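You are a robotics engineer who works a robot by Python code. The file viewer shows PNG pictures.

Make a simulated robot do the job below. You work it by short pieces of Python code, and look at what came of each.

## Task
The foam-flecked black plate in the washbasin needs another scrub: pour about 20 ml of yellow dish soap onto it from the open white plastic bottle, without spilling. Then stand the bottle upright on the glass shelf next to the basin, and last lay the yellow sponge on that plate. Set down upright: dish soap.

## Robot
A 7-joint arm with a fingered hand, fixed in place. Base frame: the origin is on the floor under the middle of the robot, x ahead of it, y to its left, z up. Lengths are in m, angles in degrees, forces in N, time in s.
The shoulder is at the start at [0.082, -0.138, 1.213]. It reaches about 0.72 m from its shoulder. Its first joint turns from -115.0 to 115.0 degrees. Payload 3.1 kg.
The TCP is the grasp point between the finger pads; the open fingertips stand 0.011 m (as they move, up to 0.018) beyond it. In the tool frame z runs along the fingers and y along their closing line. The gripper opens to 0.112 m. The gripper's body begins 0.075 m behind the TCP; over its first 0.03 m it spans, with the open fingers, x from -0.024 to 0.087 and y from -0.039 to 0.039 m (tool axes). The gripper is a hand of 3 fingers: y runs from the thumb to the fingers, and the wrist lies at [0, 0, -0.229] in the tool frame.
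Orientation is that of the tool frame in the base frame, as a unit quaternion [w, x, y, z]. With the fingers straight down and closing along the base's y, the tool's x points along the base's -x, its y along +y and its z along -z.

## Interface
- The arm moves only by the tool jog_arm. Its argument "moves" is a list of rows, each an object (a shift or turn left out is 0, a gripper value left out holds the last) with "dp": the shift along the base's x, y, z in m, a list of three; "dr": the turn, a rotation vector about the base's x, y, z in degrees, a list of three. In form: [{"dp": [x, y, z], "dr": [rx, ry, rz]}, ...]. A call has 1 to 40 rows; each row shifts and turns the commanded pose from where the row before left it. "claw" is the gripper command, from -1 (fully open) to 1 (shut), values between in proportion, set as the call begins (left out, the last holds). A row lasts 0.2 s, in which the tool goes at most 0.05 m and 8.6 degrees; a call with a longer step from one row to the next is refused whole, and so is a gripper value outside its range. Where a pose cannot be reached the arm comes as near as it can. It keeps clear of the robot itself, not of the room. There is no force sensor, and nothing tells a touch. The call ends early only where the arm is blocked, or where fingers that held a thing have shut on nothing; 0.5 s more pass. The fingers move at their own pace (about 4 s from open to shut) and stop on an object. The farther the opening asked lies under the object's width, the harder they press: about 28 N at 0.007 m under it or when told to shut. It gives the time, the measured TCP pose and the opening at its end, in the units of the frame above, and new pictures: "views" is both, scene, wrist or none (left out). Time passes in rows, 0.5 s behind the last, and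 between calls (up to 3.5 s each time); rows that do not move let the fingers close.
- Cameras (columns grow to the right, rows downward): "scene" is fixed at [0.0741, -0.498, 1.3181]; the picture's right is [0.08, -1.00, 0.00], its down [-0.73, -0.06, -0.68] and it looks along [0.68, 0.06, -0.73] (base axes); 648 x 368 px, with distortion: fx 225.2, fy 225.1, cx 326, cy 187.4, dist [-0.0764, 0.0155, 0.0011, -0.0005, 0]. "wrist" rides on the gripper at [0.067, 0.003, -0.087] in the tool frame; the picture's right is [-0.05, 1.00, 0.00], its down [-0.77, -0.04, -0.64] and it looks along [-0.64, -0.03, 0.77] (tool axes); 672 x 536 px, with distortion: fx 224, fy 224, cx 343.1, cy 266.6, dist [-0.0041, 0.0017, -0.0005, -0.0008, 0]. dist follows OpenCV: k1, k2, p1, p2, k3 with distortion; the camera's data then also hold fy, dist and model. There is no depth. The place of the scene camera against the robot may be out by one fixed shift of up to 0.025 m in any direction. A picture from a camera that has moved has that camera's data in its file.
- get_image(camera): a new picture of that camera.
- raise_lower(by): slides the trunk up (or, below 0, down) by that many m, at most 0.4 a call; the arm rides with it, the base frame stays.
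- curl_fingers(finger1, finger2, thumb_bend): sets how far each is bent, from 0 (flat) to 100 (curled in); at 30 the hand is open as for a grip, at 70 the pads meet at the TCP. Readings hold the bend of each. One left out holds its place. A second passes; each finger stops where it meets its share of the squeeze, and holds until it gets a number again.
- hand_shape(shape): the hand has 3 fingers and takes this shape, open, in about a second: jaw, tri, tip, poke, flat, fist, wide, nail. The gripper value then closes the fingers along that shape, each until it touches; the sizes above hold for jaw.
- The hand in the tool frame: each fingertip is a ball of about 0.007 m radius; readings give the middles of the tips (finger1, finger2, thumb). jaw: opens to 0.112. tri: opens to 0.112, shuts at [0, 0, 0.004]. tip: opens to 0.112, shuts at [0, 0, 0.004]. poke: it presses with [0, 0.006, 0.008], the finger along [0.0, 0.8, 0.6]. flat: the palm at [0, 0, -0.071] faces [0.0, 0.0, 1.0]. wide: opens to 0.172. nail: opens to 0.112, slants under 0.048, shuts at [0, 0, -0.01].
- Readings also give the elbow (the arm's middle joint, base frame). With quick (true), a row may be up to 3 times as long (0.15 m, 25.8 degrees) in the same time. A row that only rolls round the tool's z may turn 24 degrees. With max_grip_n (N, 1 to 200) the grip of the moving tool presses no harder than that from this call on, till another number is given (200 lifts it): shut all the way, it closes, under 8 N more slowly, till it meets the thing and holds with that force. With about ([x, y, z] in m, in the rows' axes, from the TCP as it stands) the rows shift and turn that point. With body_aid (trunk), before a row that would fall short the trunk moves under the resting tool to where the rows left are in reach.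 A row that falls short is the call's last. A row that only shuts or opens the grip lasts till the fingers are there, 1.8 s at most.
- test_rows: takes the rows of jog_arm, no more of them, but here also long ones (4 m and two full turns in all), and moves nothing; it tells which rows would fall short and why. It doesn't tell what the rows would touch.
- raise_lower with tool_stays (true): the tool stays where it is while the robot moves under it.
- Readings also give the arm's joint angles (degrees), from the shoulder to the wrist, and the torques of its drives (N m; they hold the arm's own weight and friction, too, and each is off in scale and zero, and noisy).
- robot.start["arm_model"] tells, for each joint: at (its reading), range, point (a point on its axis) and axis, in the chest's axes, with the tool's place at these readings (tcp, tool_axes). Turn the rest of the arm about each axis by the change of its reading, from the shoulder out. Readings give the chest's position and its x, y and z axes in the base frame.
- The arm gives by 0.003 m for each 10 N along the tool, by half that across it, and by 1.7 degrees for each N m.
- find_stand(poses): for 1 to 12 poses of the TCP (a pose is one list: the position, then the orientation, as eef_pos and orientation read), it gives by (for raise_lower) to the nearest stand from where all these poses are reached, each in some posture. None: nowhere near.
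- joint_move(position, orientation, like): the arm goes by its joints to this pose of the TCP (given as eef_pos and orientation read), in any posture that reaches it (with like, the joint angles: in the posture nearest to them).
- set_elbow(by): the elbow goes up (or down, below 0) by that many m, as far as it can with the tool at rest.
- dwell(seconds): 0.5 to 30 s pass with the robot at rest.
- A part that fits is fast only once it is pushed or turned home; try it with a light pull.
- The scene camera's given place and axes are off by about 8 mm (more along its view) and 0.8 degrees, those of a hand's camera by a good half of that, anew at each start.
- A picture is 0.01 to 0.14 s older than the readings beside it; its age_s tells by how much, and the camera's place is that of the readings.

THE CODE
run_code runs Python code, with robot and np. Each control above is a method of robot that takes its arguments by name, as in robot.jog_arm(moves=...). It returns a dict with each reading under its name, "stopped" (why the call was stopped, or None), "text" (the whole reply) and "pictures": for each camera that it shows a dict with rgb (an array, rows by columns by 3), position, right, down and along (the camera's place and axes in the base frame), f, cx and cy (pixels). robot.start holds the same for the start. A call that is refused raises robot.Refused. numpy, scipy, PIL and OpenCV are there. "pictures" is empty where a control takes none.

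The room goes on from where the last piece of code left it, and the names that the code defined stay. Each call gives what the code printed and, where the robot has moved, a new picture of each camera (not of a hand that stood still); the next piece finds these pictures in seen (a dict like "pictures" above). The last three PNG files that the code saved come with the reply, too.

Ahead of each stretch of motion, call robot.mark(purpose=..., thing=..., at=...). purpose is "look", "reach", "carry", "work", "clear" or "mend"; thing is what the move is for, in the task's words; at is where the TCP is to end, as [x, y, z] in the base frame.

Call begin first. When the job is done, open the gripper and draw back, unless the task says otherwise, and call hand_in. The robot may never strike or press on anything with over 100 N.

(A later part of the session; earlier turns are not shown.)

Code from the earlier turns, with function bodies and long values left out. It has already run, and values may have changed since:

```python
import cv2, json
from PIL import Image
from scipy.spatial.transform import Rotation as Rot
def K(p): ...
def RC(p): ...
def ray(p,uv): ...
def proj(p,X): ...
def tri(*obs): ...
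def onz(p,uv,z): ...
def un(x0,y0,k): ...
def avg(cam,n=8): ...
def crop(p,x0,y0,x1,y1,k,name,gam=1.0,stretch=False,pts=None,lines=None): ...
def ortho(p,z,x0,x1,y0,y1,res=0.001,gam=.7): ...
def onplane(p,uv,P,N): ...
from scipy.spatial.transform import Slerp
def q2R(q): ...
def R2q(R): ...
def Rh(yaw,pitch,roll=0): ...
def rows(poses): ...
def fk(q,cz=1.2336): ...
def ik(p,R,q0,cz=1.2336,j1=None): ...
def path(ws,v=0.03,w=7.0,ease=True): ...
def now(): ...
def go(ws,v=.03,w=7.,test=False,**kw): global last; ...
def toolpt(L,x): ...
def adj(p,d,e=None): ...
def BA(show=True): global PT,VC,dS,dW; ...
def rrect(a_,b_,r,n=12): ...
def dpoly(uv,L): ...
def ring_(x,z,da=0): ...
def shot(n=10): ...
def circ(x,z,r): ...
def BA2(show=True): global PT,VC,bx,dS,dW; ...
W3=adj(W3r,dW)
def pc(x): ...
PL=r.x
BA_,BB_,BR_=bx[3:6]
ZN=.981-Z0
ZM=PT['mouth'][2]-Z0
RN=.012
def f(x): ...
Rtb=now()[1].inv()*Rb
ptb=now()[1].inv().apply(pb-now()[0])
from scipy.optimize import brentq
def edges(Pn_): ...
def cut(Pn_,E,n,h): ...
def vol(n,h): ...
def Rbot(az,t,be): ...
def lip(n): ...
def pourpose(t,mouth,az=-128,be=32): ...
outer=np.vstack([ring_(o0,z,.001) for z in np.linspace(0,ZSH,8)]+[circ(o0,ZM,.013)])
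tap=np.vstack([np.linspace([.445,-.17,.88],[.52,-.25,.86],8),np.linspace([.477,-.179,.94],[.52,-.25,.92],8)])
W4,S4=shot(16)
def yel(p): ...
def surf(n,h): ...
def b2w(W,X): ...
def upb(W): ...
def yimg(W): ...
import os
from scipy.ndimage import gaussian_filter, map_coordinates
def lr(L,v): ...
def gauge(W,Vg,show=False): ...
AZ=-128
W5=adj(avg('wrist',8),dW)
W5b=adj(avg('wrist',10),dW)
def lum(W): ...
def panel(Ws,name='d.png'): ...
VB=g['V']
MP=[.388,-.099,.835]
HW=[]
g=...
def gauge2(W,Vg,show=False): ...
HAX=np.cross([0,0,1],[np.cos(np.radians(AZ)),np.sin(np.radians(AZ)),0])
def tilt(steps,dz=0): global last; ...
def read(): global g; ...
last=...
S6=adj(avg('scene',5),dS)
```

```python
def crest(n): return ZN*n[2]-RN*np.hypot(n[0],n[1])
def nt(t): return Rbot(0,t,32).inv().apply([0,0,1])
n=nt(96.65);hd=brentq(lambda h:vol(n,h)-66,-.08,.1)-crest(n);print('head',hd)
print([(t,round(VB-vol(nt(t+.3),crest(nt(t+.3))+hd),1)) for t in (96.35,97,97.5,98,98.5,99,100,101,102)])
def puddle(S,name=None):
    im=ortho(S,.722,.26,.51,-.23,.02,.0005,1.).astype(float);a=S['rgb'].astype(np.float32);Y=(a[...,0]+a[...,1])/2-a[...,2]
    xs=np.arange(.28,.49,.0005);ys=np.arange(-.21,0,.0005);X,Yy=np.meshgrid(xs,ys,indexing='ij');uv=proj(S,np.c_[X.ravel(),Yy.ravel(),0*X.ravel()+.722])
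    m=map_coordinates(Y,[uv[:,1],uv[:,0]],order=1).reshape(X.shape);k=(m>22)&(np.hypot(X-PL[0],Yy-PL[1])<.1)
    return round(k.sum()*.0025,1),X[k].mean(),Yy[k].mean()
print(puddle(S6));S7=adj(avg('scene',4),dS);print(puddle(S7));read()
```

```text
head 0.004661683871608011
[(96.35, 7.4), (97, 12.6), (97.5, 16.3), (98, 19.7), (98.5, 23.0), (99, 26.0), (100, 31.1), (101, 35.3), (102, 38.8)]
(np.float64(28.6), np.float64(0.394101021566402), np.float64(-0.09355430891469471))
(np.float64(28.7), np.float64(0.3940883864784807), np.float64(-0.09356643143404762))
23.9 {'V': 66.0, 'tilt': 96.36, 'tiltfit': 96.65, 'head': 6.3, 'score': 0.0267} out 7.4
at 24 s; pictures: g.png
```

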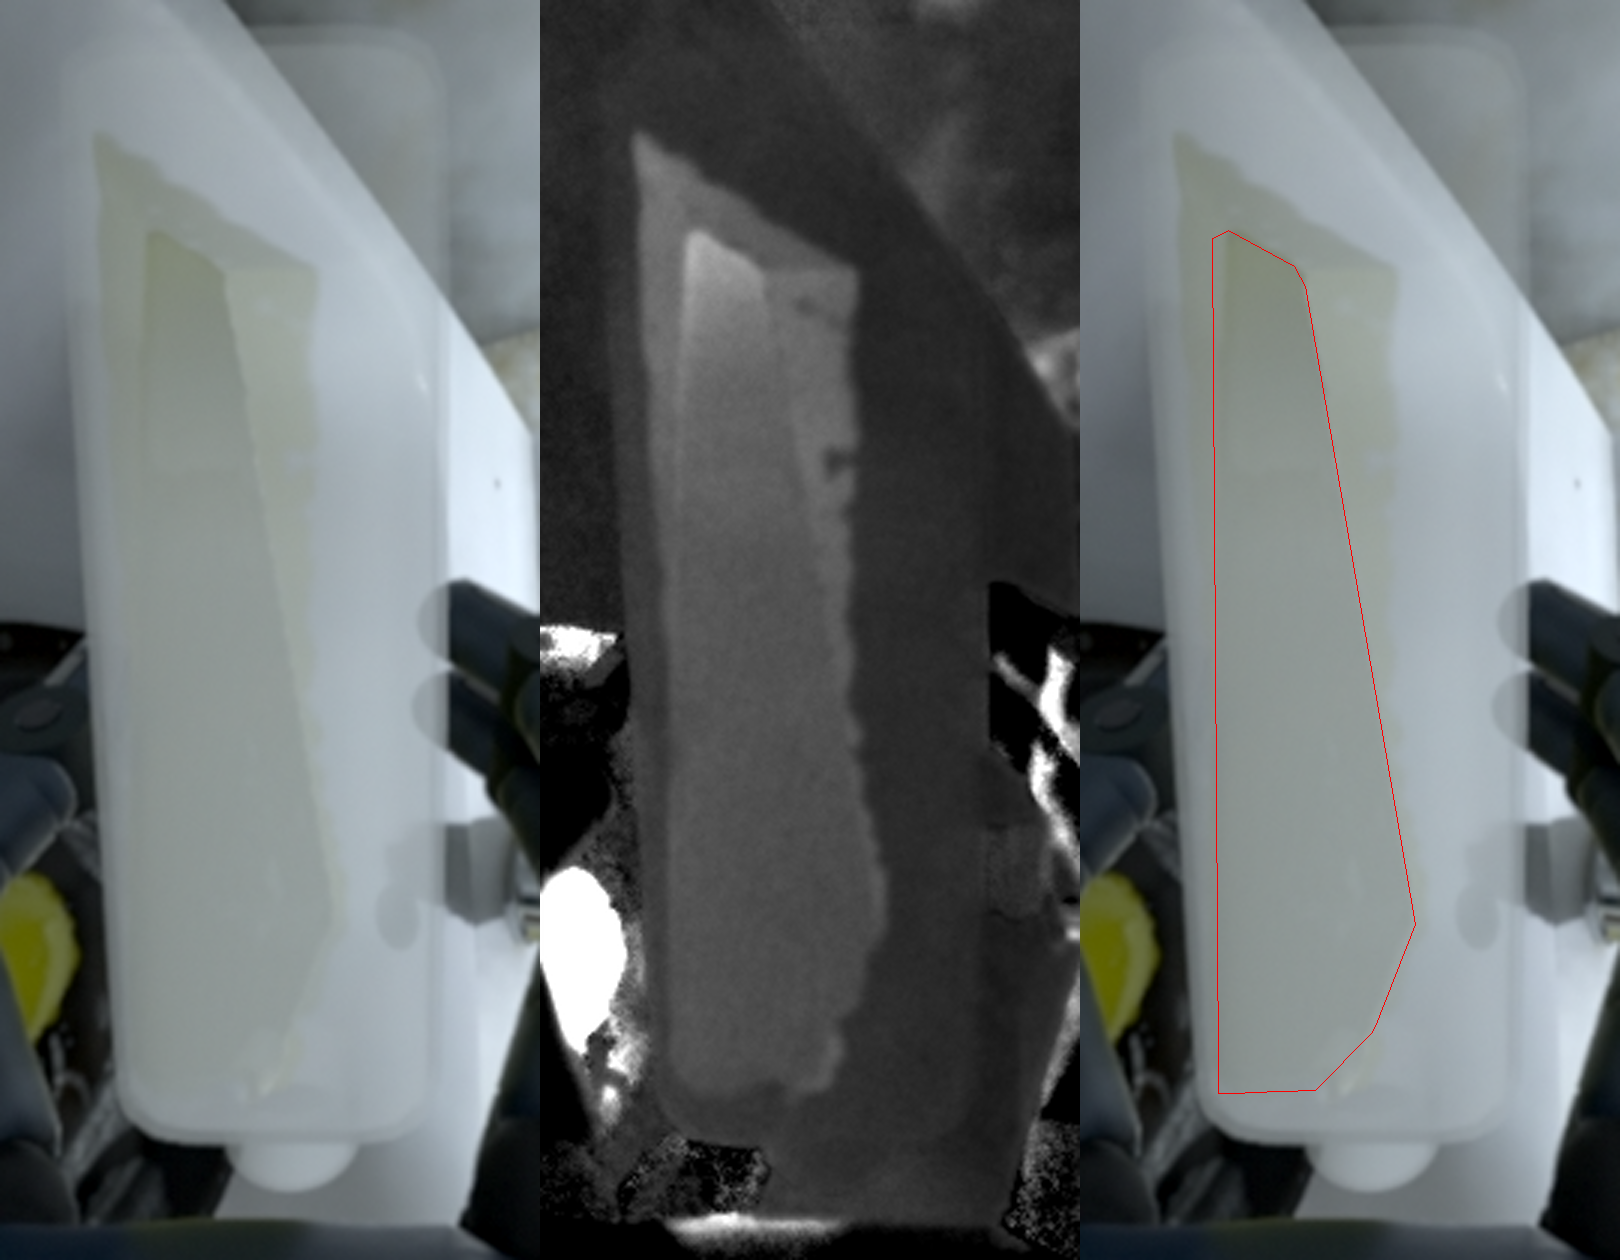

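```python
tilt([.9,.9])
out,rate=read()
if abs(g['tiltfit']-96.65)>.15 or out>8:
    for i in range(5):
        last=robot.dwell(seconds=.5);out,rate=read()
        if out+.8*rate>21.5:tilt([-4,-5,-3],.0022);print('back');break
        if rate<.4:break
S7=adj(avg('scene',4),dS);print(puddle(S7));crop(S7,140,170,260,280,8,'s.png',.7)
```

```text
25.1 {'V': 66.5, 'tilt': 98.39, 'tiltfit': 96.66, 'head': 6.39, 'score': 0.0284} out 6.9
(np.float64(28.6), np.float64(0.39401770414408127), np.float64(-0.0935405228186745))
at 25 s; pictures: scene, wrist, g.png, s.png
```

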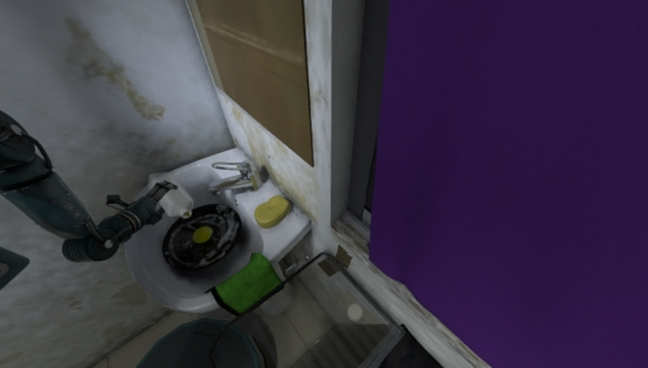

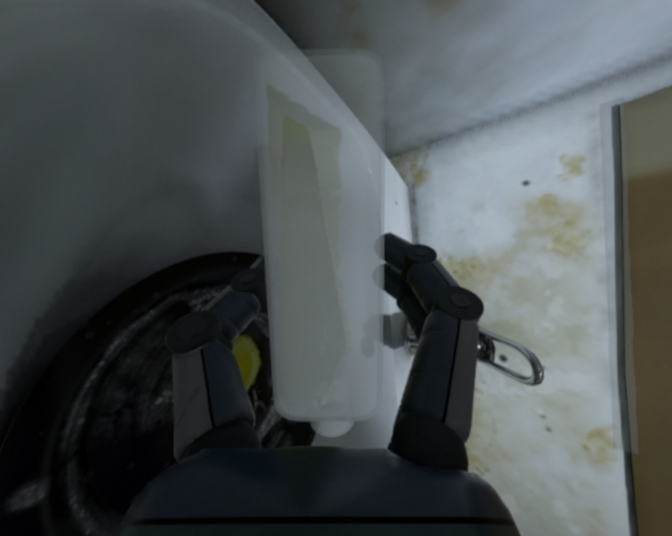

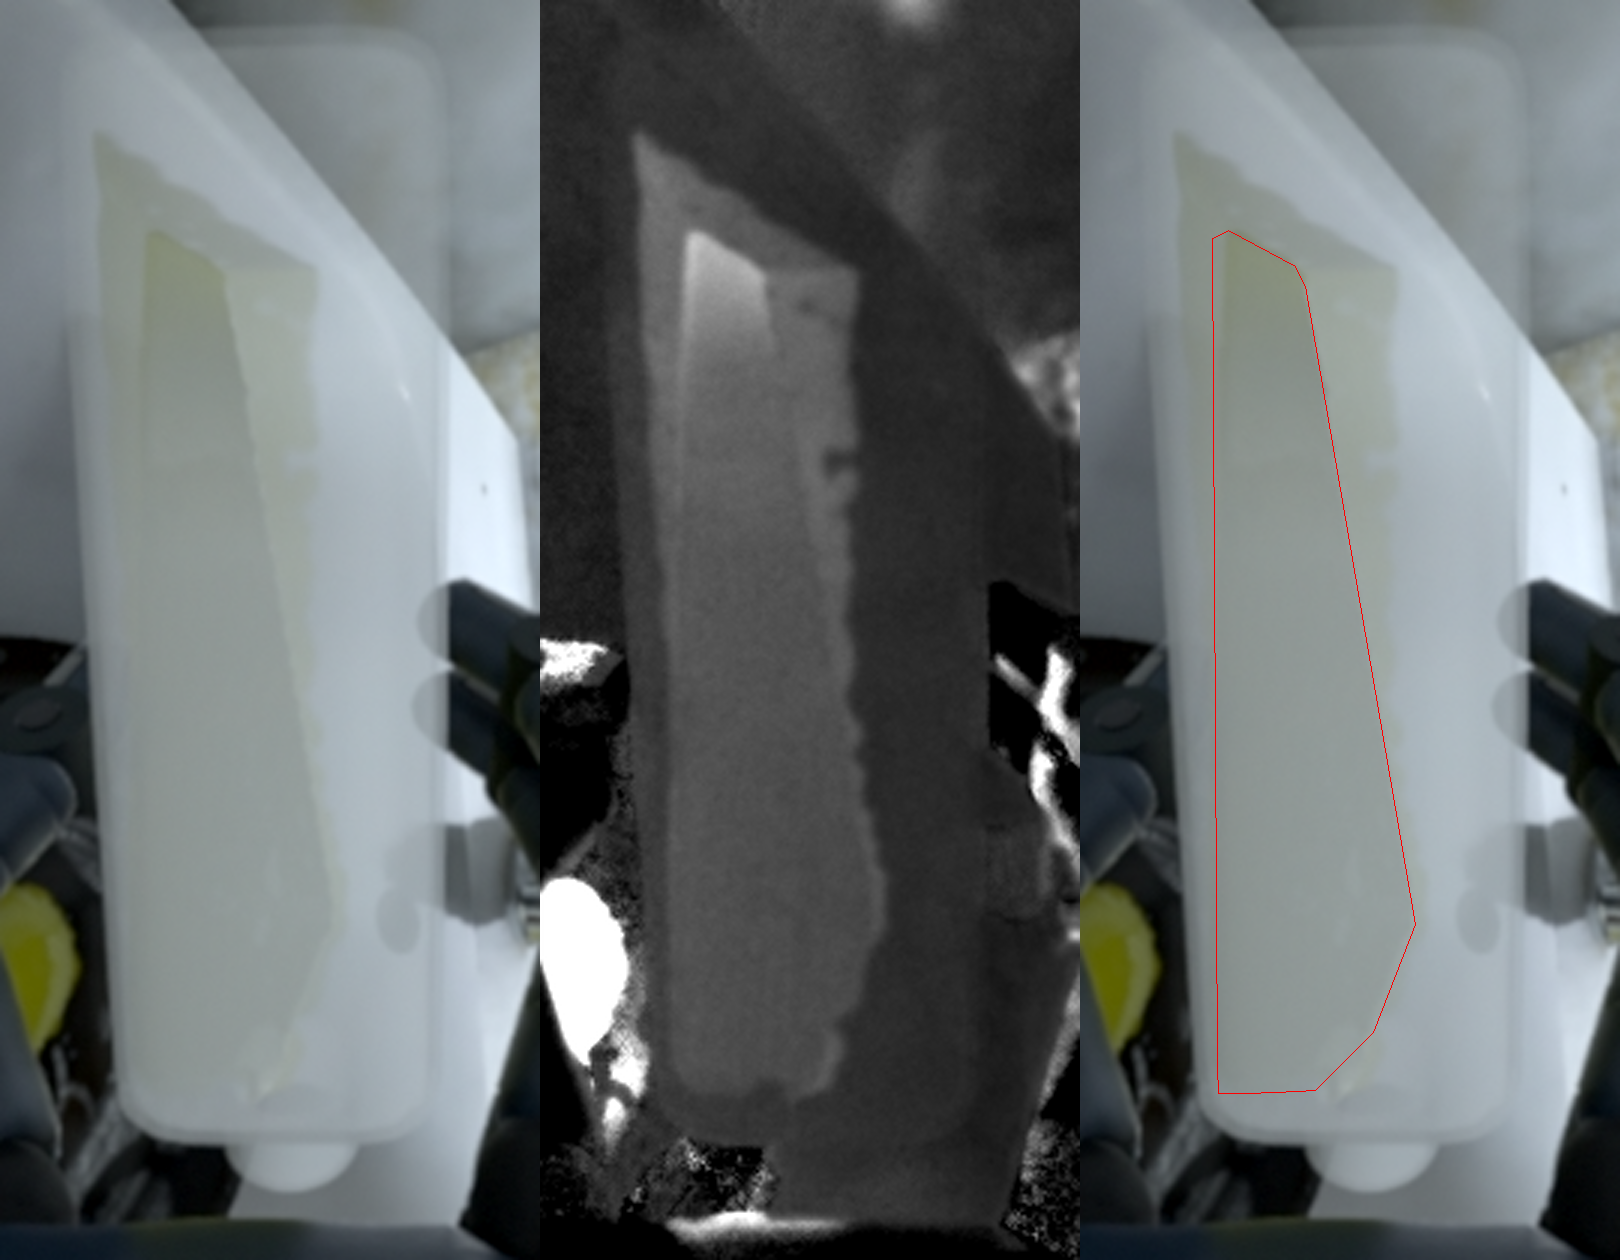

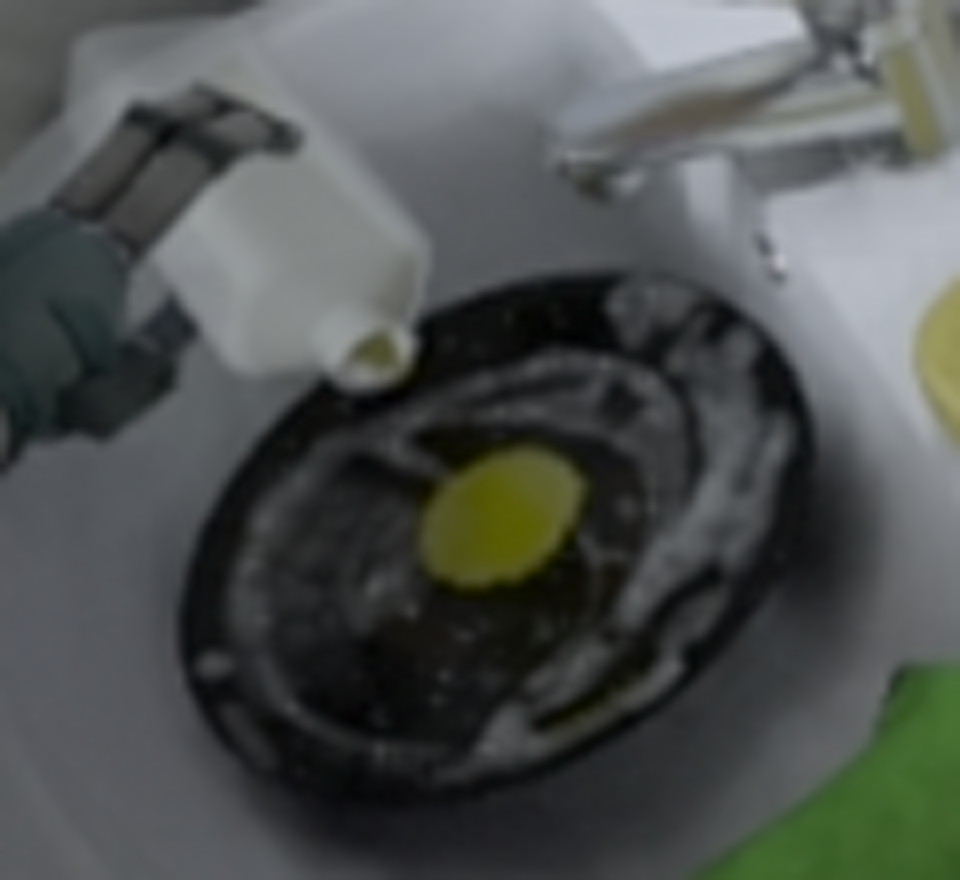

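```python
tilt([2.1,2.1,0,-2.4,-2.3])
def read(n=3):
    global g
    W=adj(avg('wrist',n),dW);g=gauge2(W,g['V'],True);HW.append((last['clock'],W,g));print(last['clock'],g,'out',round(VB-g['V'],1))
    return VB-g['V'],(HW[-2][2]['V']-g['V'])/max(HW[-1][0]-HW[-2][0],.3)
out,rate=read(2);back=False
if abs(g['tiltfit']-96.65)>.2 or out>8:
    for i in range(6):
        if out+.5*rate>21:tilt([-4,-5,-3],.0022);print('back');back=True;break
        if i>0 and rate<.4:break
        last=robot.dwell(seconds=.5);out,rate=read(2)
S7=adj(avg('scene',4),dS);print(puddle(S7));crop(S7,140,170,260,280,8,'s.png',.7)
```

```text
26.6 {'V': 62.5, 'tilt': 97.64, 'tiltfit': 99.16, 'head': 9.18, 'score': 0.0269} out 10.9
28.4 {'V': 54.4, 'tilt': 97.65, 'tiltfit': 98.12, 'head': 6.56, 'score': 0.0257} out 19.0
back
(np.float64(86.5), np.float64(0.39086794442197714), np.float64(-0.09557532208677556))
at 30 s; pictures: scene, wrist, g.png, s.png
```

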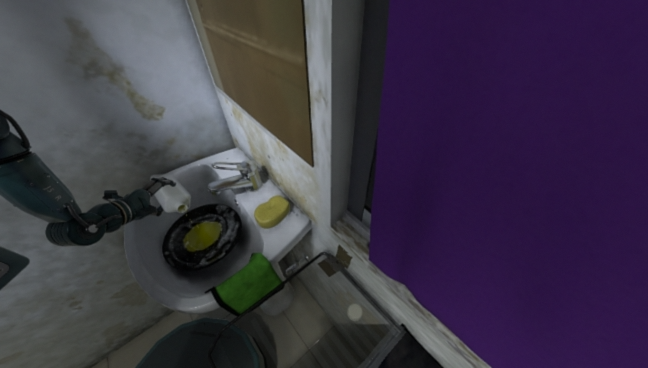

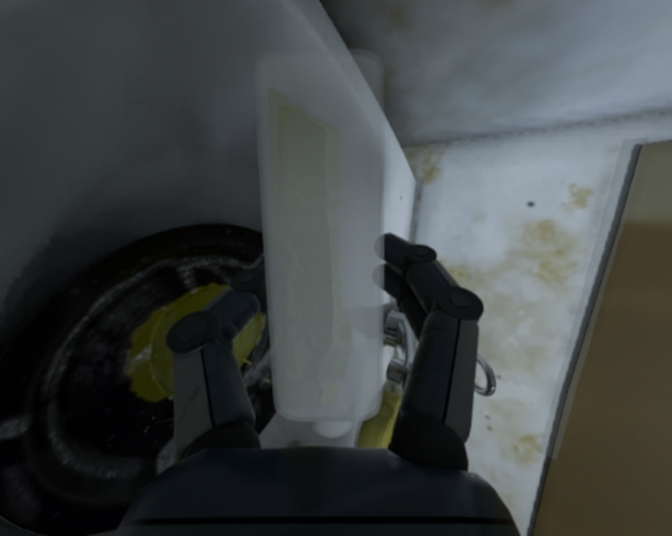

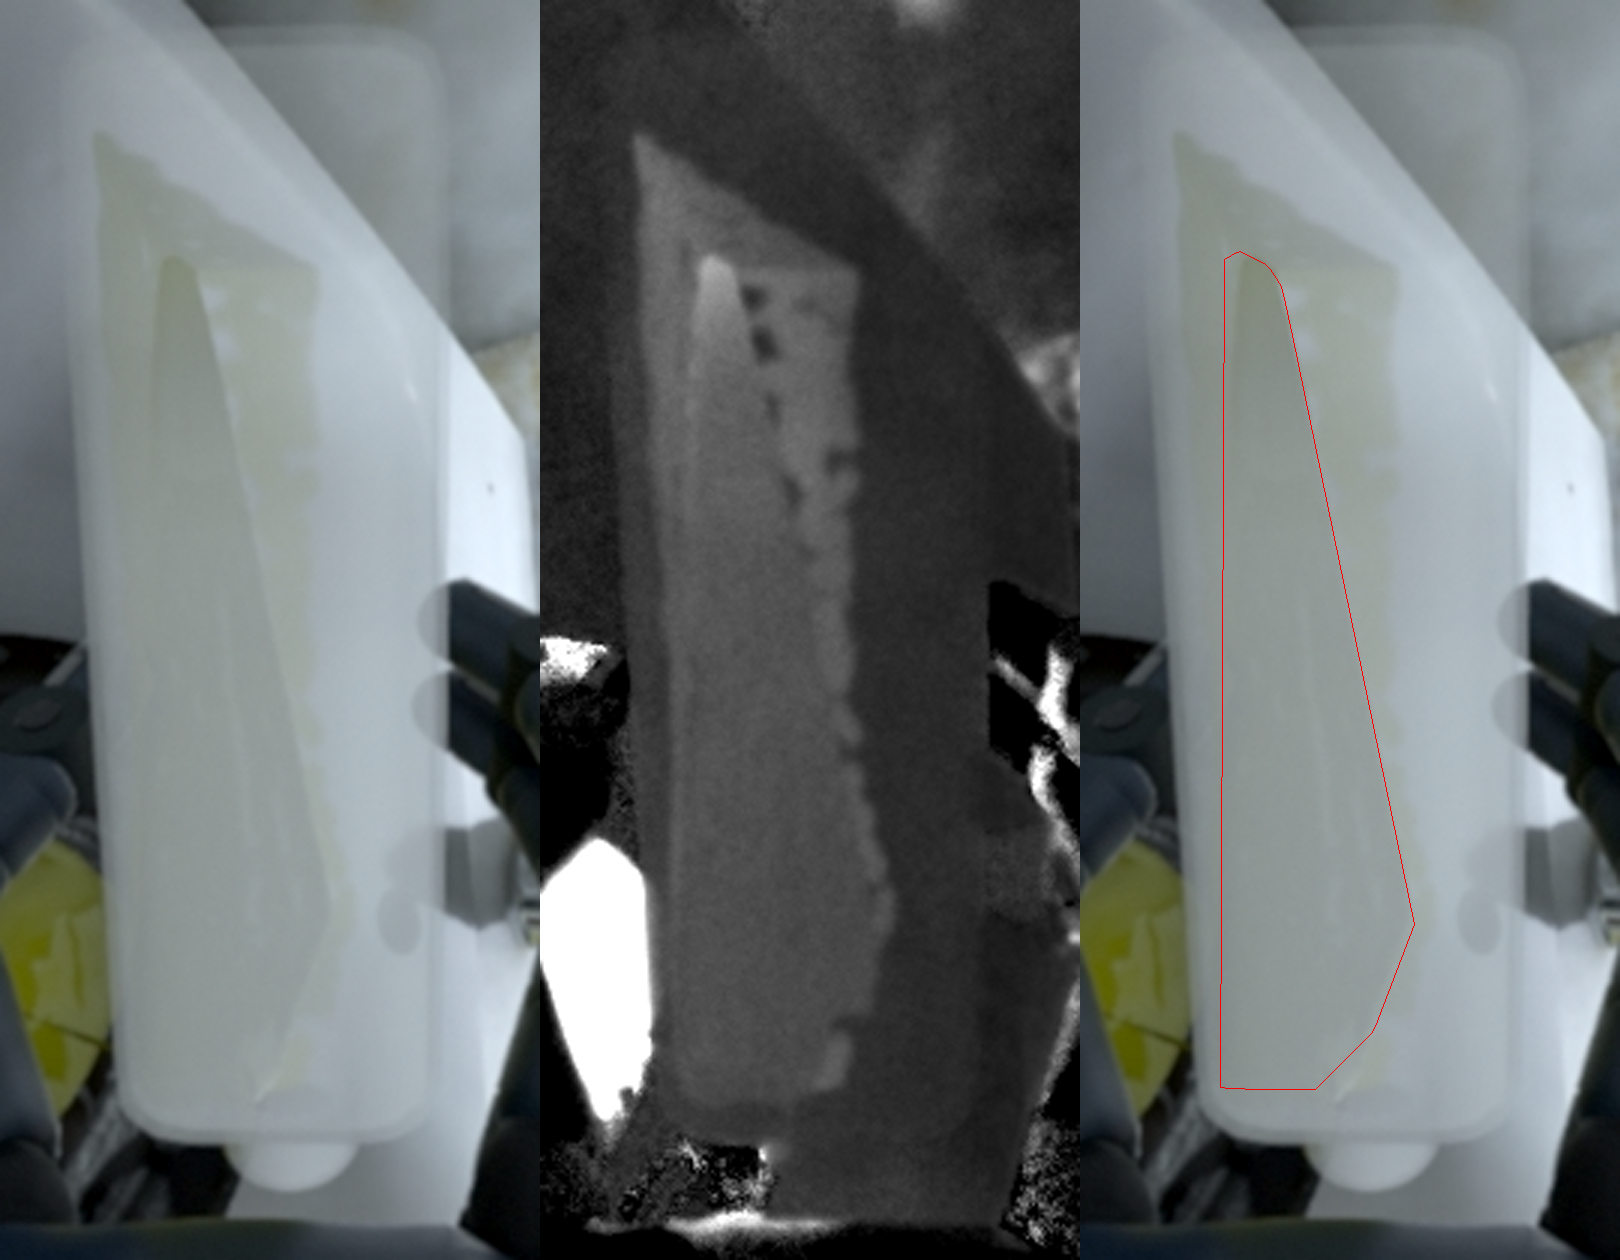

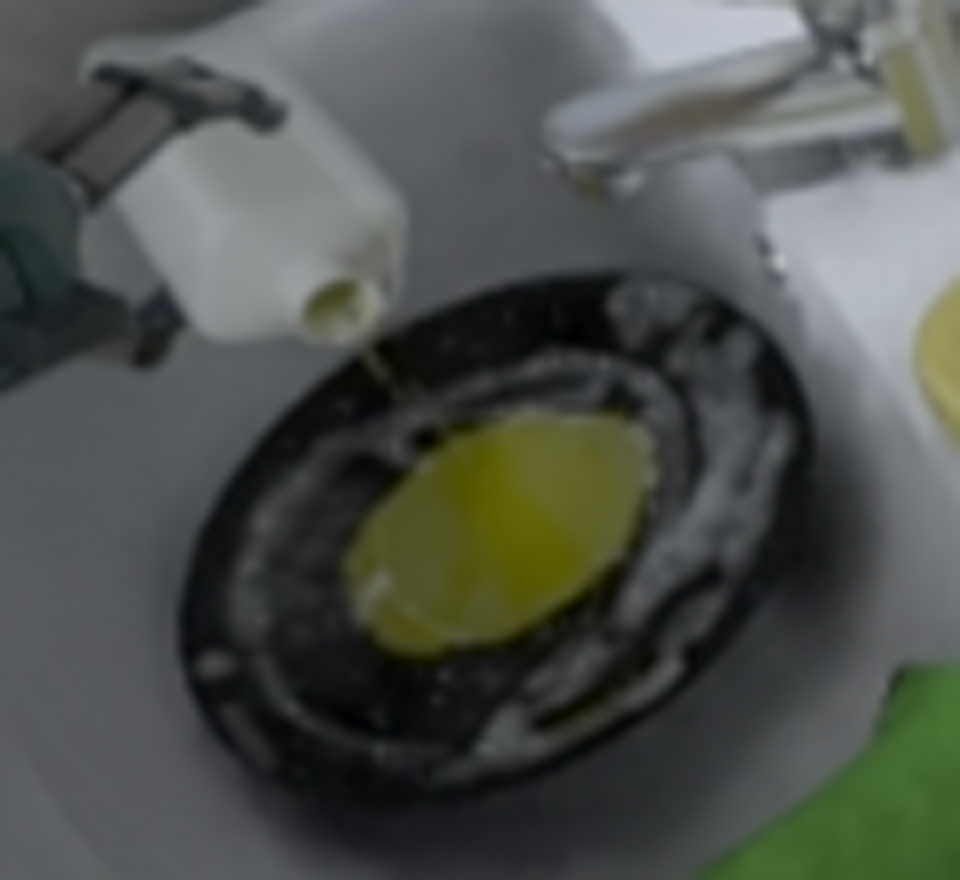

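```python
read(6)
S8=adj(avg('scene',6),dS);print(puddle(S8));crop(S8,140,170,260,280,8,'s.png',.7);print(last['text'])
Image.fromarray(np.hstack([ortho(VC['S'],0.751,-.05,.5,-.75,-.05),ortho(VC['W0'],0.751,-.05,.5,-.75,-.05)])).save('t.png')
```

```text
29.7 {'V': 53.3, 'tilt': 85.89, 'tiltfit': 86.33, 'head': -12.49, 'score': 0.024} out 20.1
(np.float64(86.6), np.float64(0.39081083265966055), np.float64(-0.0954164453170111))
clock: 29.7
eef_pos: [0.4435, -0.0253, 0.8593]
orientation: [0.334, 0.696, 0.509, 0.38]
gripper_width: 0.0453
shape: jaw
bend: [55.0, 55.0, 53.0]
fingertips: [[0.0096, 0.0282, 0.0058], [-0.0103, 0.0285, 0.005], [0.0004, -0.0321, 0.0035]]
joint angles: [79.7, -119.1, 89.4, 106.2, 39.9, -72.5, 24.1]
joint torques: [-0.61, 0.18, -6.53, -1.29, 0.22, -0.48, 0.02]
elbow: [0.268, 0.013, 1.1988]
joints allow a turn about the tool's z of: [150.0, -210.0]
trunk travel left (down, up): [-0.81, 0.18]
chest position: [0.0008, -0.0002, 1.2299]
chest axes: [[1.0, 0.0, -0.0006], [0.0, 1.0, -0.0005], [0.0006, 0.0005, 1.0]]
at 32 s; pictures: g.png, s.png, t.png
```

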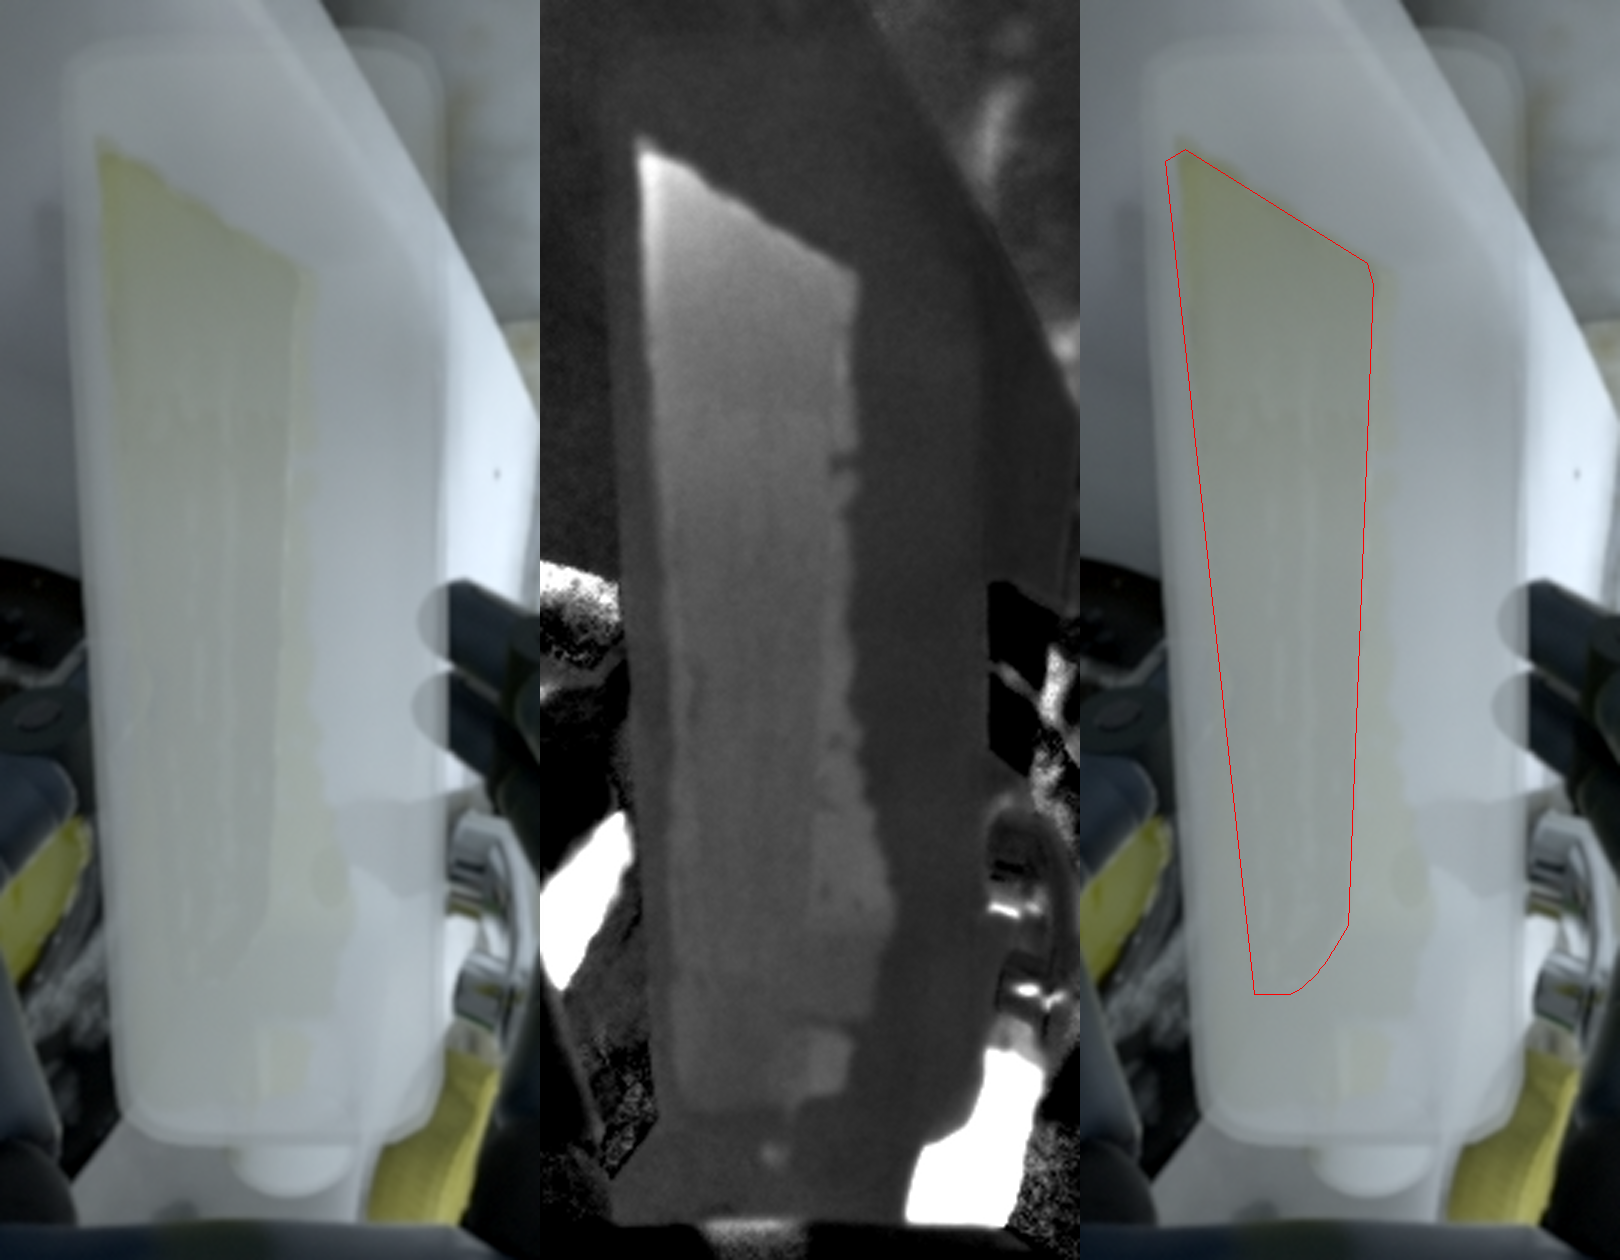

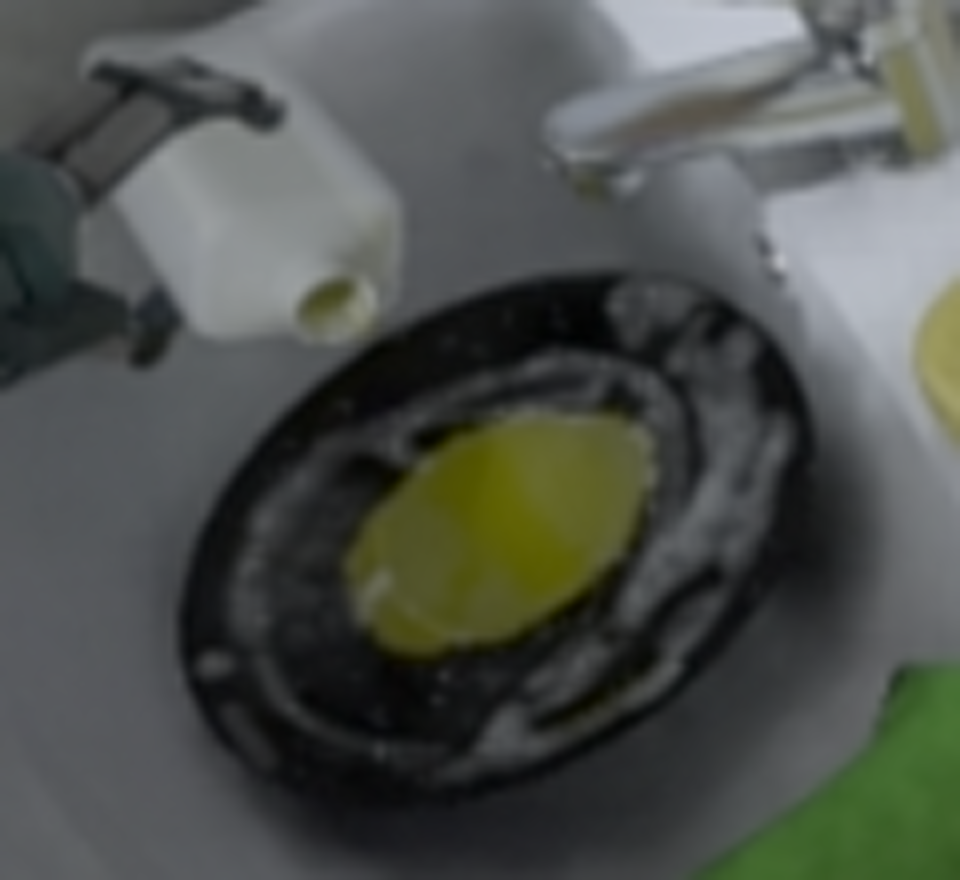

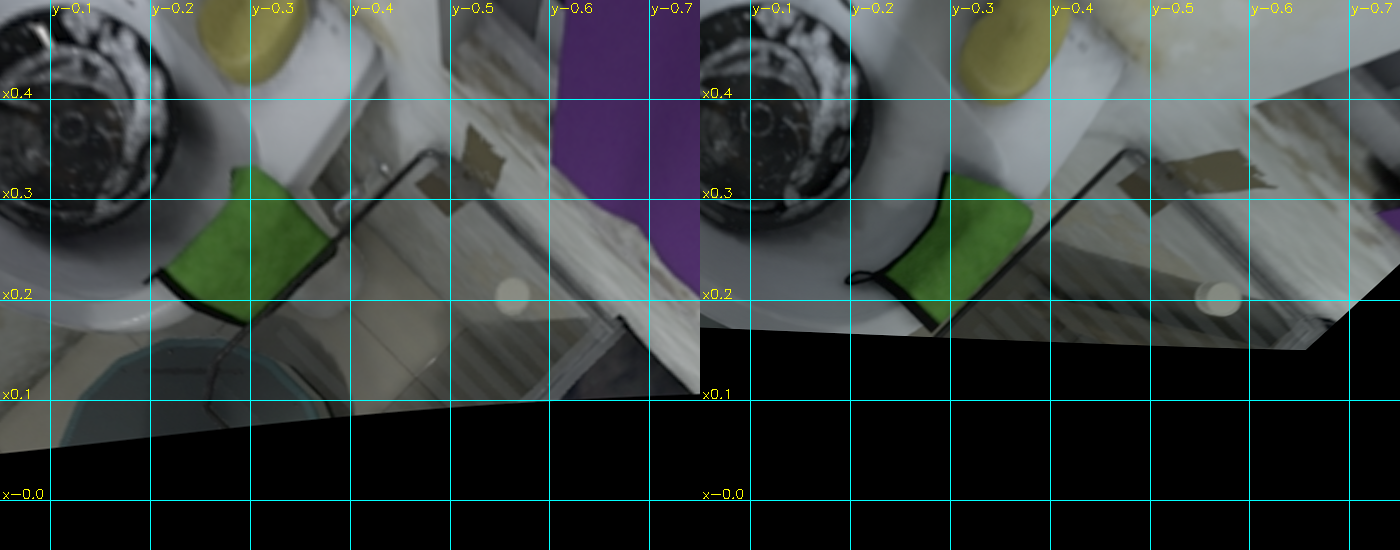

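```python
def Rup(y): return Rot.from_euler('z',y,degrees=True)*Rtb.inv()
def stand(x,y,z,yaw): R=Rup(yaw);return (np.array([x,y,z])-R.apply(ptb),R)
for yw,mid,mid2 in [(-65,(.37,-.16,-35),(.29,-.32,-55)),(-70,(.37,-.15,-40),(.29,-.32,-65)),(-75,(.365,-.15,-50),(.28,-.32,-75))]:
    k1=stand(mid[0],mid[1],.855,mid[2]);sl=Slerp([0,1],Rot.concatenate([now()[1],k1[1]]))
    wsC=[([.41,-.06,.905],sl(.55)),k1,stand(mid2[0],mid2[1],.865,mid2[2]),stand(.185,-.445,.835,yw),stand(.175,-.455,.785,yw)]
    go(wsC+[stand(.175,-.455,.75,yw)],v=.03,w=7,test=True)
q=np.array(last['joint angles'])
for p,R in path([now()]+wsC):
    X=p+R.apply(ptb+Rtb.apply(outer));q,e_=ik(p,R,q,j1=90)
    print(p,'tilt %.0f low'%np.degrees(np.arccos(min(1,(R*Rtb).apply([0,0,1])[2]))),X[X[:,2].argmin()],'tap %.3f'%np.linalg.norm(X[:,None]-tap,axis=2).min(),'wrist',p+R.apply([0,0,-.229]),'cam',p+R.apply([.087,0,-.08]),q.round(0))
```

```text
30 would fall short: row 17, 18, 19, 20, 21, 22, 23, 24, 25, 26, 27, 28 (row 17: the arm would meet the robot's body; short by 0.013 m and 1.0 degrees; another posture of the arm reaches the last pose; with body_aid the robot looks for a place from which the rows are in reach)
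fingertips at the last pose, as now bent (base frame): [[0.2, -0.436, 0.821], [0.205, -0.445, 0.838], [0.147, -0.464, 0.831]]
30 every row is in reach
fingertips at the last pose, as now bent (base frame): [[0.202, -0.438, 0.821], [0.205, -0.448, 0.838], [0.147, -0.462, 0.831]]
29 every row is in reach
fingertips at the last pose, as now bent (base frame): [[0.203, -0.44, 0.821], [0.206, -0.45, 0.838], [0.146, -0.46, 0.831]]
[ 0.4435 -0.0253  0.8593] tilt 86 low [0.5023 0.0296 0.815 ] tap 0.074 wrist [ 0.2444 -0.0074  0.971 ] cam [0.3907 0.0647 0.9148] [  90. -126.   90.  100.   38.  -69.   20.]
[ 0.4423 -0.0255  0.862 ] tilt 83 low [0.4996 0.028  0.8143] tap 0.073 wrist [ 0.2455 -0.0046  0.9773] cam [0.3899 0.0663 0.915 ] [  90. -126.   88.  102.   39.  -67.   17.]
[ 0.4395 -0.0267  0.8675] tilt 78 low [0.4938 0.0235 0.8132] tap 0.071 wrist [0.2476 0.0007 0.9894] cam [0.3879 0.0683 0.9152] [  90. -127.   85.  104.   41.  -64.   11.]
[ 0.4352 -0.03    0.8747] tilt 71 low [0.4852 0.0151 0.8123] tap 0.070 wrist [0.25   0.007  1.0042] cam [0.3844 0.0687 0.9152] [  90. -128.   82.  106.   45.  -61.    3.]
[ 0.4304 -0.035   0.8817] tilt 64 low [0.4757 0.0041 0.8121] tap 0.071 wrist [0.2522 0.0125 1.0175] cam [0.3798 0.0666 0.9148] [  90. -128.   79.  108.   50.  -58.   -6.]
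[ 0.4251 -0.0411  0.8885] tilt 58 low [ 0.4642 -0.0079  0.8126] tap 0.071 wrist [0.2538 0.0174 1.0288] cam [0.3742 0.0625 0.9137] [  90. -129.   76.  109.   55.  -55.  -15.]
[ 0.4197 -0.0478  0.8948] tilt 51 low [ 0.4537 -0.022   0.8138] tap 0.073 wrist [0.2549 0.0217 1.0378] cam [0.3675 0.0569 0.9119] [  90. -129.   74.  110.   60.  -53.  -24.]
[ 0.4142 -0.0547  0.9007] tilt 44 low [ 0.4431 -0.0369  0.8157] tap 0.075 wrist [0.2553 0.0257 1.0446] cam [0.36   0.0499 0.9097] [  90. -130.   72.  111.   65.  -52.  -34.]
[ 0.4089 -0.0615  0.9061] tilt 37 low [ 0.4328 -0.0519  0.8183] tap 0.076 wrist [0.2548 0.0293 1.0492] cam [0.3518 0.042  0.9071] [  90. -131.   71.  111.   70.  -52.  -43.]
[ 0.4033 -0.0697  0.9116] tilt 31 low [ 0.4226 -0.0687  0.8221] tap 0.074 wrist [0.2534 0.031  1.0524] cam [0.3427 0.0316 0.9048] [  90. -131.   71.  112.   74.  -53.  -52.]
[ 0.3974 -0.0799  0.9172] tilt 24 low [ 0.4122 -0.0878  0.8272] tap 0.070 wrist [0.2509 0.0303 1.0545] cam [0.3329 0.0181 0.9032] [  90. -132.   70.  113.   77.  -54.  -60.]
[ 0.3906 -0.0925  0.923 ] tilt 17 low [ 0.4012 -0.1095  0.8337] tap 0.063 wrist [0.2476 0.0274 1.0556] cam [0.3222 0.0016 0.9022] [  90. -132.   70.  114.   79.  -55.  -67.]
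[ 0.3826 -0.1082  0.9289] tilt 10 low [ 0.389  -0.1343  0.8414] tap 0.056 wrist [0.2434 0.0221 1.0557] cam [ 0.3106 -0.0183  0.9021] [  90. -131.   70.  116.   81.  -57.  -73.]
[ 0.372  -0.1293  0.9347] tilt 4 low [ 0.3738 -0.1646  0.8502] tap 0.046 wrist [0.2386 0.0132 1.0544] cam [ 0.2977 -0.0431  0.9025] [  90. -130.   70.  118.   83.  -59.  -78.]
[ 0.3586 -0.1555  0.9387] tilt 2 low [ 0.3613 -0.1281  0.8555] tap 0.052 wrist [0.2356 0.0009 1.052 ] cam [ 0.286  -0.0694  0.9028] [  90. -129.   70.  120.   84.  -61.  -81.]
[ 0.346  -0.1824  0.9413] tilt 3 low [ 0.3492 -0.1576  0.8574] tap 0.072 wrist [ 0.2356 -0.0148  1.0516] cam [ 0.2788 -0.0927  0.9038] [  90. -125.   71.  122.   85.  -62.  -80.]
[ 0.3338 -0.2095  0.9434] tilt 4 low [ 0.3389 -0.1855  0.8593] tap 0.097 wrist [ 0.2366 -0.0334  1.0528] cam [ 0.2736 -0.1151  0.9054] [  90. -121.   71.  125.   84.  -62.  -77.]
[ 0.3215 -0.2366  0.945 ] tilt 3 low [ 0.3278 -0.2116  0.8612] tap 0.121 wrist [ 0.2376 -0.0541  1.0551] cam [ 0.2692 -0.1375  0.9073] [  90. -116.   70.  127.   81.  -62.  -74.]
[ 0.3087 -0.2635  0.9463] tilt 2 low [ 0.318  -0.238   0.8628] tap 0.142 wrist [ 0.2375 -0.0767  1.0578] cam [ 0.2646 -0.1603  0.9094] [  90. -109.   70.  130.   78.  -63.  -71.]
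[ 0.2953 -0.2901  0.9471] tilt 1 low [ 0.3074 -0.264   0.8642] tap 0.166 wrist [ 0.2352 -0.1006  1.0607] cam [ 0.2586 -0.1836  0.9113] [  90. -102.   70.  132.   73.  -64.  -68.]
[ 0.2806 -0.316   0.9474] tilt 0 low [ 0.2637 -0.3527  0.865 ] tap 0.192 wrist [ 0.229  -0.1251  1.063 ] cam [ 0.25   -0.2072  0.9127] [ 90. -95.  70. 134.  68. -67. -65.]
[ 0.2642 -0.3409  0.9463] tilt 1 low [ 0.2469 -0.3766  0.8635] tap 0.219 wrist [ 0.217  -0.1495  1.0629] cam [ 0.2367 -0.2311  0.9122] [ 90. -86.  71. 137.  60. -71. -62.]
[ 0.2469 -0.3649  0.9436] tilt 1 low [ 0.2294 -0.4004  0.8608] tap 0.248 wrist [ 0.2008 -0.1735  1.0606] cam [ 0.2202 -0.2549  0.9097] [ 90. -76.  73. 139.  52. -77. -62.]
[ 0.229  -0.3884  0.9395] tilt 1 low [ 0.2116 -0.424   0.8567] tap 0.277 wrist [ 0.1823 -0.197   1.0562] cam [ 0.2018 -0.2785  0.9054] [ 90. -65.  75. 139.  42. -83. -64.]
[ 0.2108 -0.4112  0.9334] tilt 0 low [ 0.1936 -0.4472  0.8507] tap 0.307 wrist [ 0.1623 -0.22    1.0497] cam [ 0.1823 -0.3017  0.8991] [ 90. -52.  77. 139.  32. -89. -69.]
[ 0.1927 -0.4327  0.9237] tilt 0 low [ 0.1758 -0.4693  0.8412] tap 0.335 wrist [ 0.1417 -0.2418  1.0394] cam [ 0.1625 -0.3238  0.889 ] [ 90. -39.  80. 136.  20. -93. -77.]
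[ 0.1808 -0.4456  0.9011] tilt 0 low [ 0.1951 -0.4191  0.8187] tap 0.353 wrist [ 0.1288 -0.2548  1.0166] cam [ 0.1499 -0.337   0.8664] [ 90. -31.  85. 130.  13. -94. -82.]
[ 0.1774 -0.449   0.8788] tilt 0 low [ 0.1917 -0.4225  0.7964] tap 0.357 wrist [ 0.1255 -0.2582  0.9943] cam [ 0.1465 -0.3404  0.844 ] [ 90. -29.  90. 124.  12. -93. -83.]
[ 0.1763 -0.4498  0.8674] tilt 0 low [ 0.1969 -0.4818  0.785 ] tap 0.359 wrist [ 0.1244 -0.259   0.9829] cam [ 0.1454 -0.3412  0.8326] [ 90. -28.  92. 121.  11. -92. -84.]
at 32 s; pictures: scene, wrist
```

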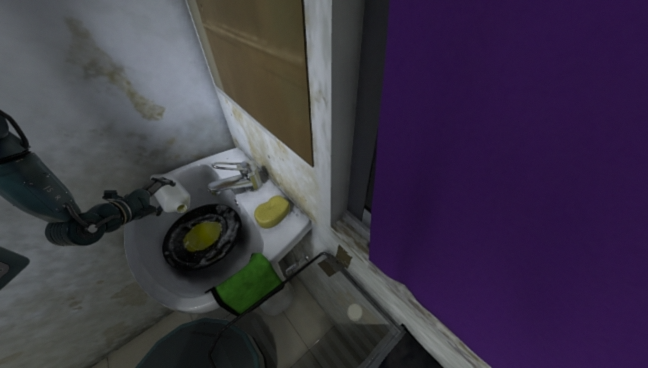

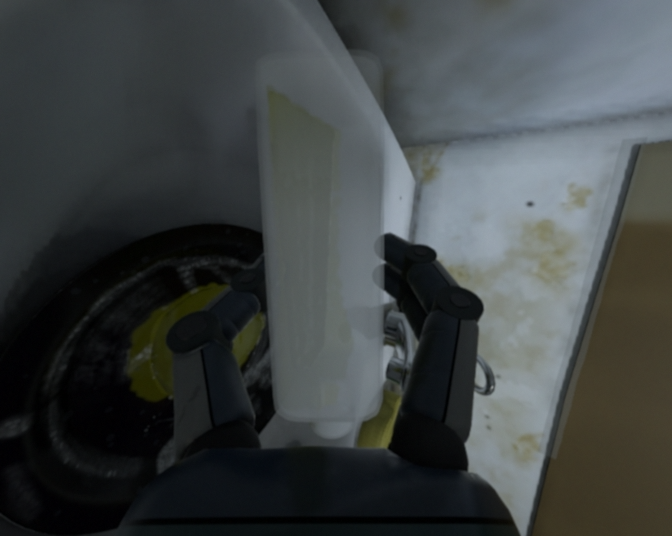

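```python
k1=stand(.362,-.15,.855,-50);sl=Slerp([0,1],Rot.concatenate([now()[1],k1[1]]))
wsC=[([.41,-.06,.905],sl(.55)),k1,stand(.28,-.32,.865,-72),stand(.185,-.445,.835,-70),stand(.175,-.455,.785,-70)]
robot.mark(purpose='carry',thing='bottle of dish soap, to the glass shelf',at=stand(.175,-.455,.751,-70)[0].tolist())
if go(wsC,v=.028,w=6.5):
    W9r=avg('wrist',8);W9=adj(W9r,dW);L9=last
```

```text
30 clock: 39.5
eef_pos: [0.1749, -0.4454, 0.8674]
orientation: [0.406, 0.491, 0.714, -0.29]
gripper_width: 0.0453
shape: jaw
bend: [55.0, 55.0, 53.0]
fingertips: [[0.0096, 0.0282, 0.0058], [-0.0103, 0.0285, 0.005], [0.0004, -0.0321, 0.0035]]
joint angles: [100.2, -41.1, 92.2, 119.9, 9.5, -91.4, -85.2]
joint torques: [-0.65, 0.01, -5.97, -0.57, 0.17, -0.49, 0.06]
elbow: [0.1568, -0.3357, 1.1957]
joints allow a turn about the tool's z of: [270.0, -80.0]
trunk travel left (down, up): [-0.81, 0.18]
chest position: [-0.0016, -0.0012, 1.2356]
chest axes: [[1.0, 0.0, 0.0004], [0.0, 1.0, 0.0015], [-0.0004, -0.0015, 1.0]]
at 40 s; pictures: scene, wrist
```

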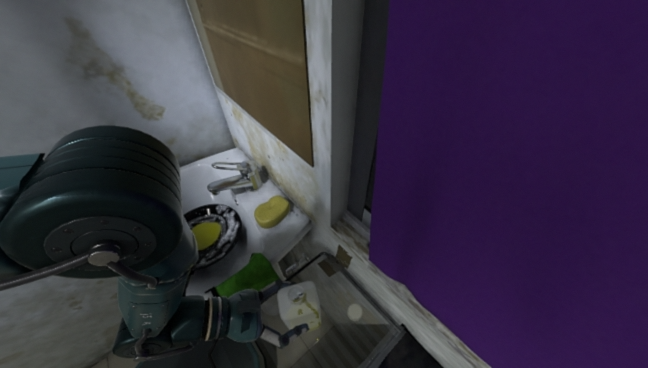

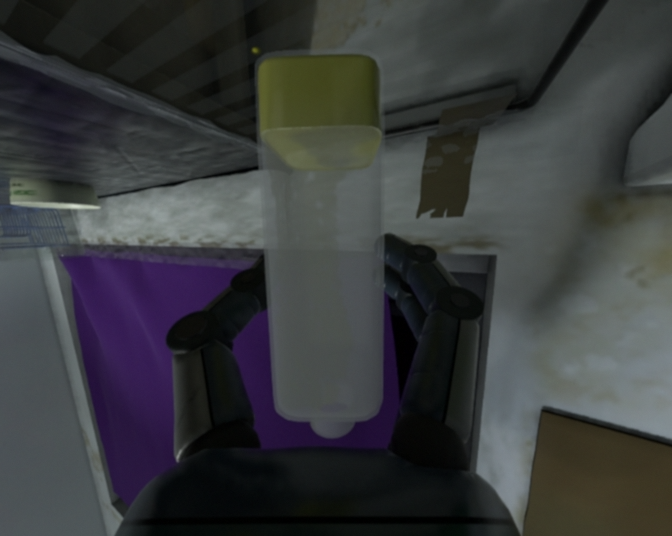

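```python
W9r=avg('wrist',10);W9=adj(W9r,dW);S9=adj(avg('scene',6),dS)
def level(W):
    out=[]
    G_=gaussian_filter(lum(W),(1.,3.),order=(1,0))
    for u in (300,320,340):
        vs=np.arange(110,160);gg=G_[vs,u];i=gg.argmax();v=vs[i]+.5*(gg[i-1]-gg[i+1])/(gg[i-1]-2*gg[i]+gg[i+1])
        P=b2w(W,[[-BA_,0,0],[0,0,0],[0,0,1]]);X=onplane(W,(u,v),P[0],P[1]-P[0]);out.append((round(v,2),round((X-P[1])@(P[2]-P[1]),5)))
    return out,upb(W)
print(level(W3),level(W9),sep='\n');print('area',(4*BA_*BB_-(4-np.pi)*BR_**2)*1e4)
crop(W9,230,25,400,195,6,'a.png',.7,True)
crop(W9,380,0,660,280,4,'b.png',.7,True,pts=[PT[k] for k in('shelfc','t1','t2','t3','win')])
crop(S9,230,230,420,368,6,'c.png',.7,True)
```

```text
([(np.float64(145.47), np.float64(0.03135)), (np.float64(144.56), np.float64(0.03125)), (np.float64(143.7), np.float64(0.03115))], array([-0.0004,  0.0101,  0.9999]))
([(np.float64(126.16), np.float64(0.02487)), (np.float64(125.44), np.float64(0.02483)), (np.float64(124.85), np.float64(0.02484))], array([ 0.0056, -0.0018,  1.    ]))
area 28.46944947785316
at 40 s; pictures: a.png, b.png, c.png
```

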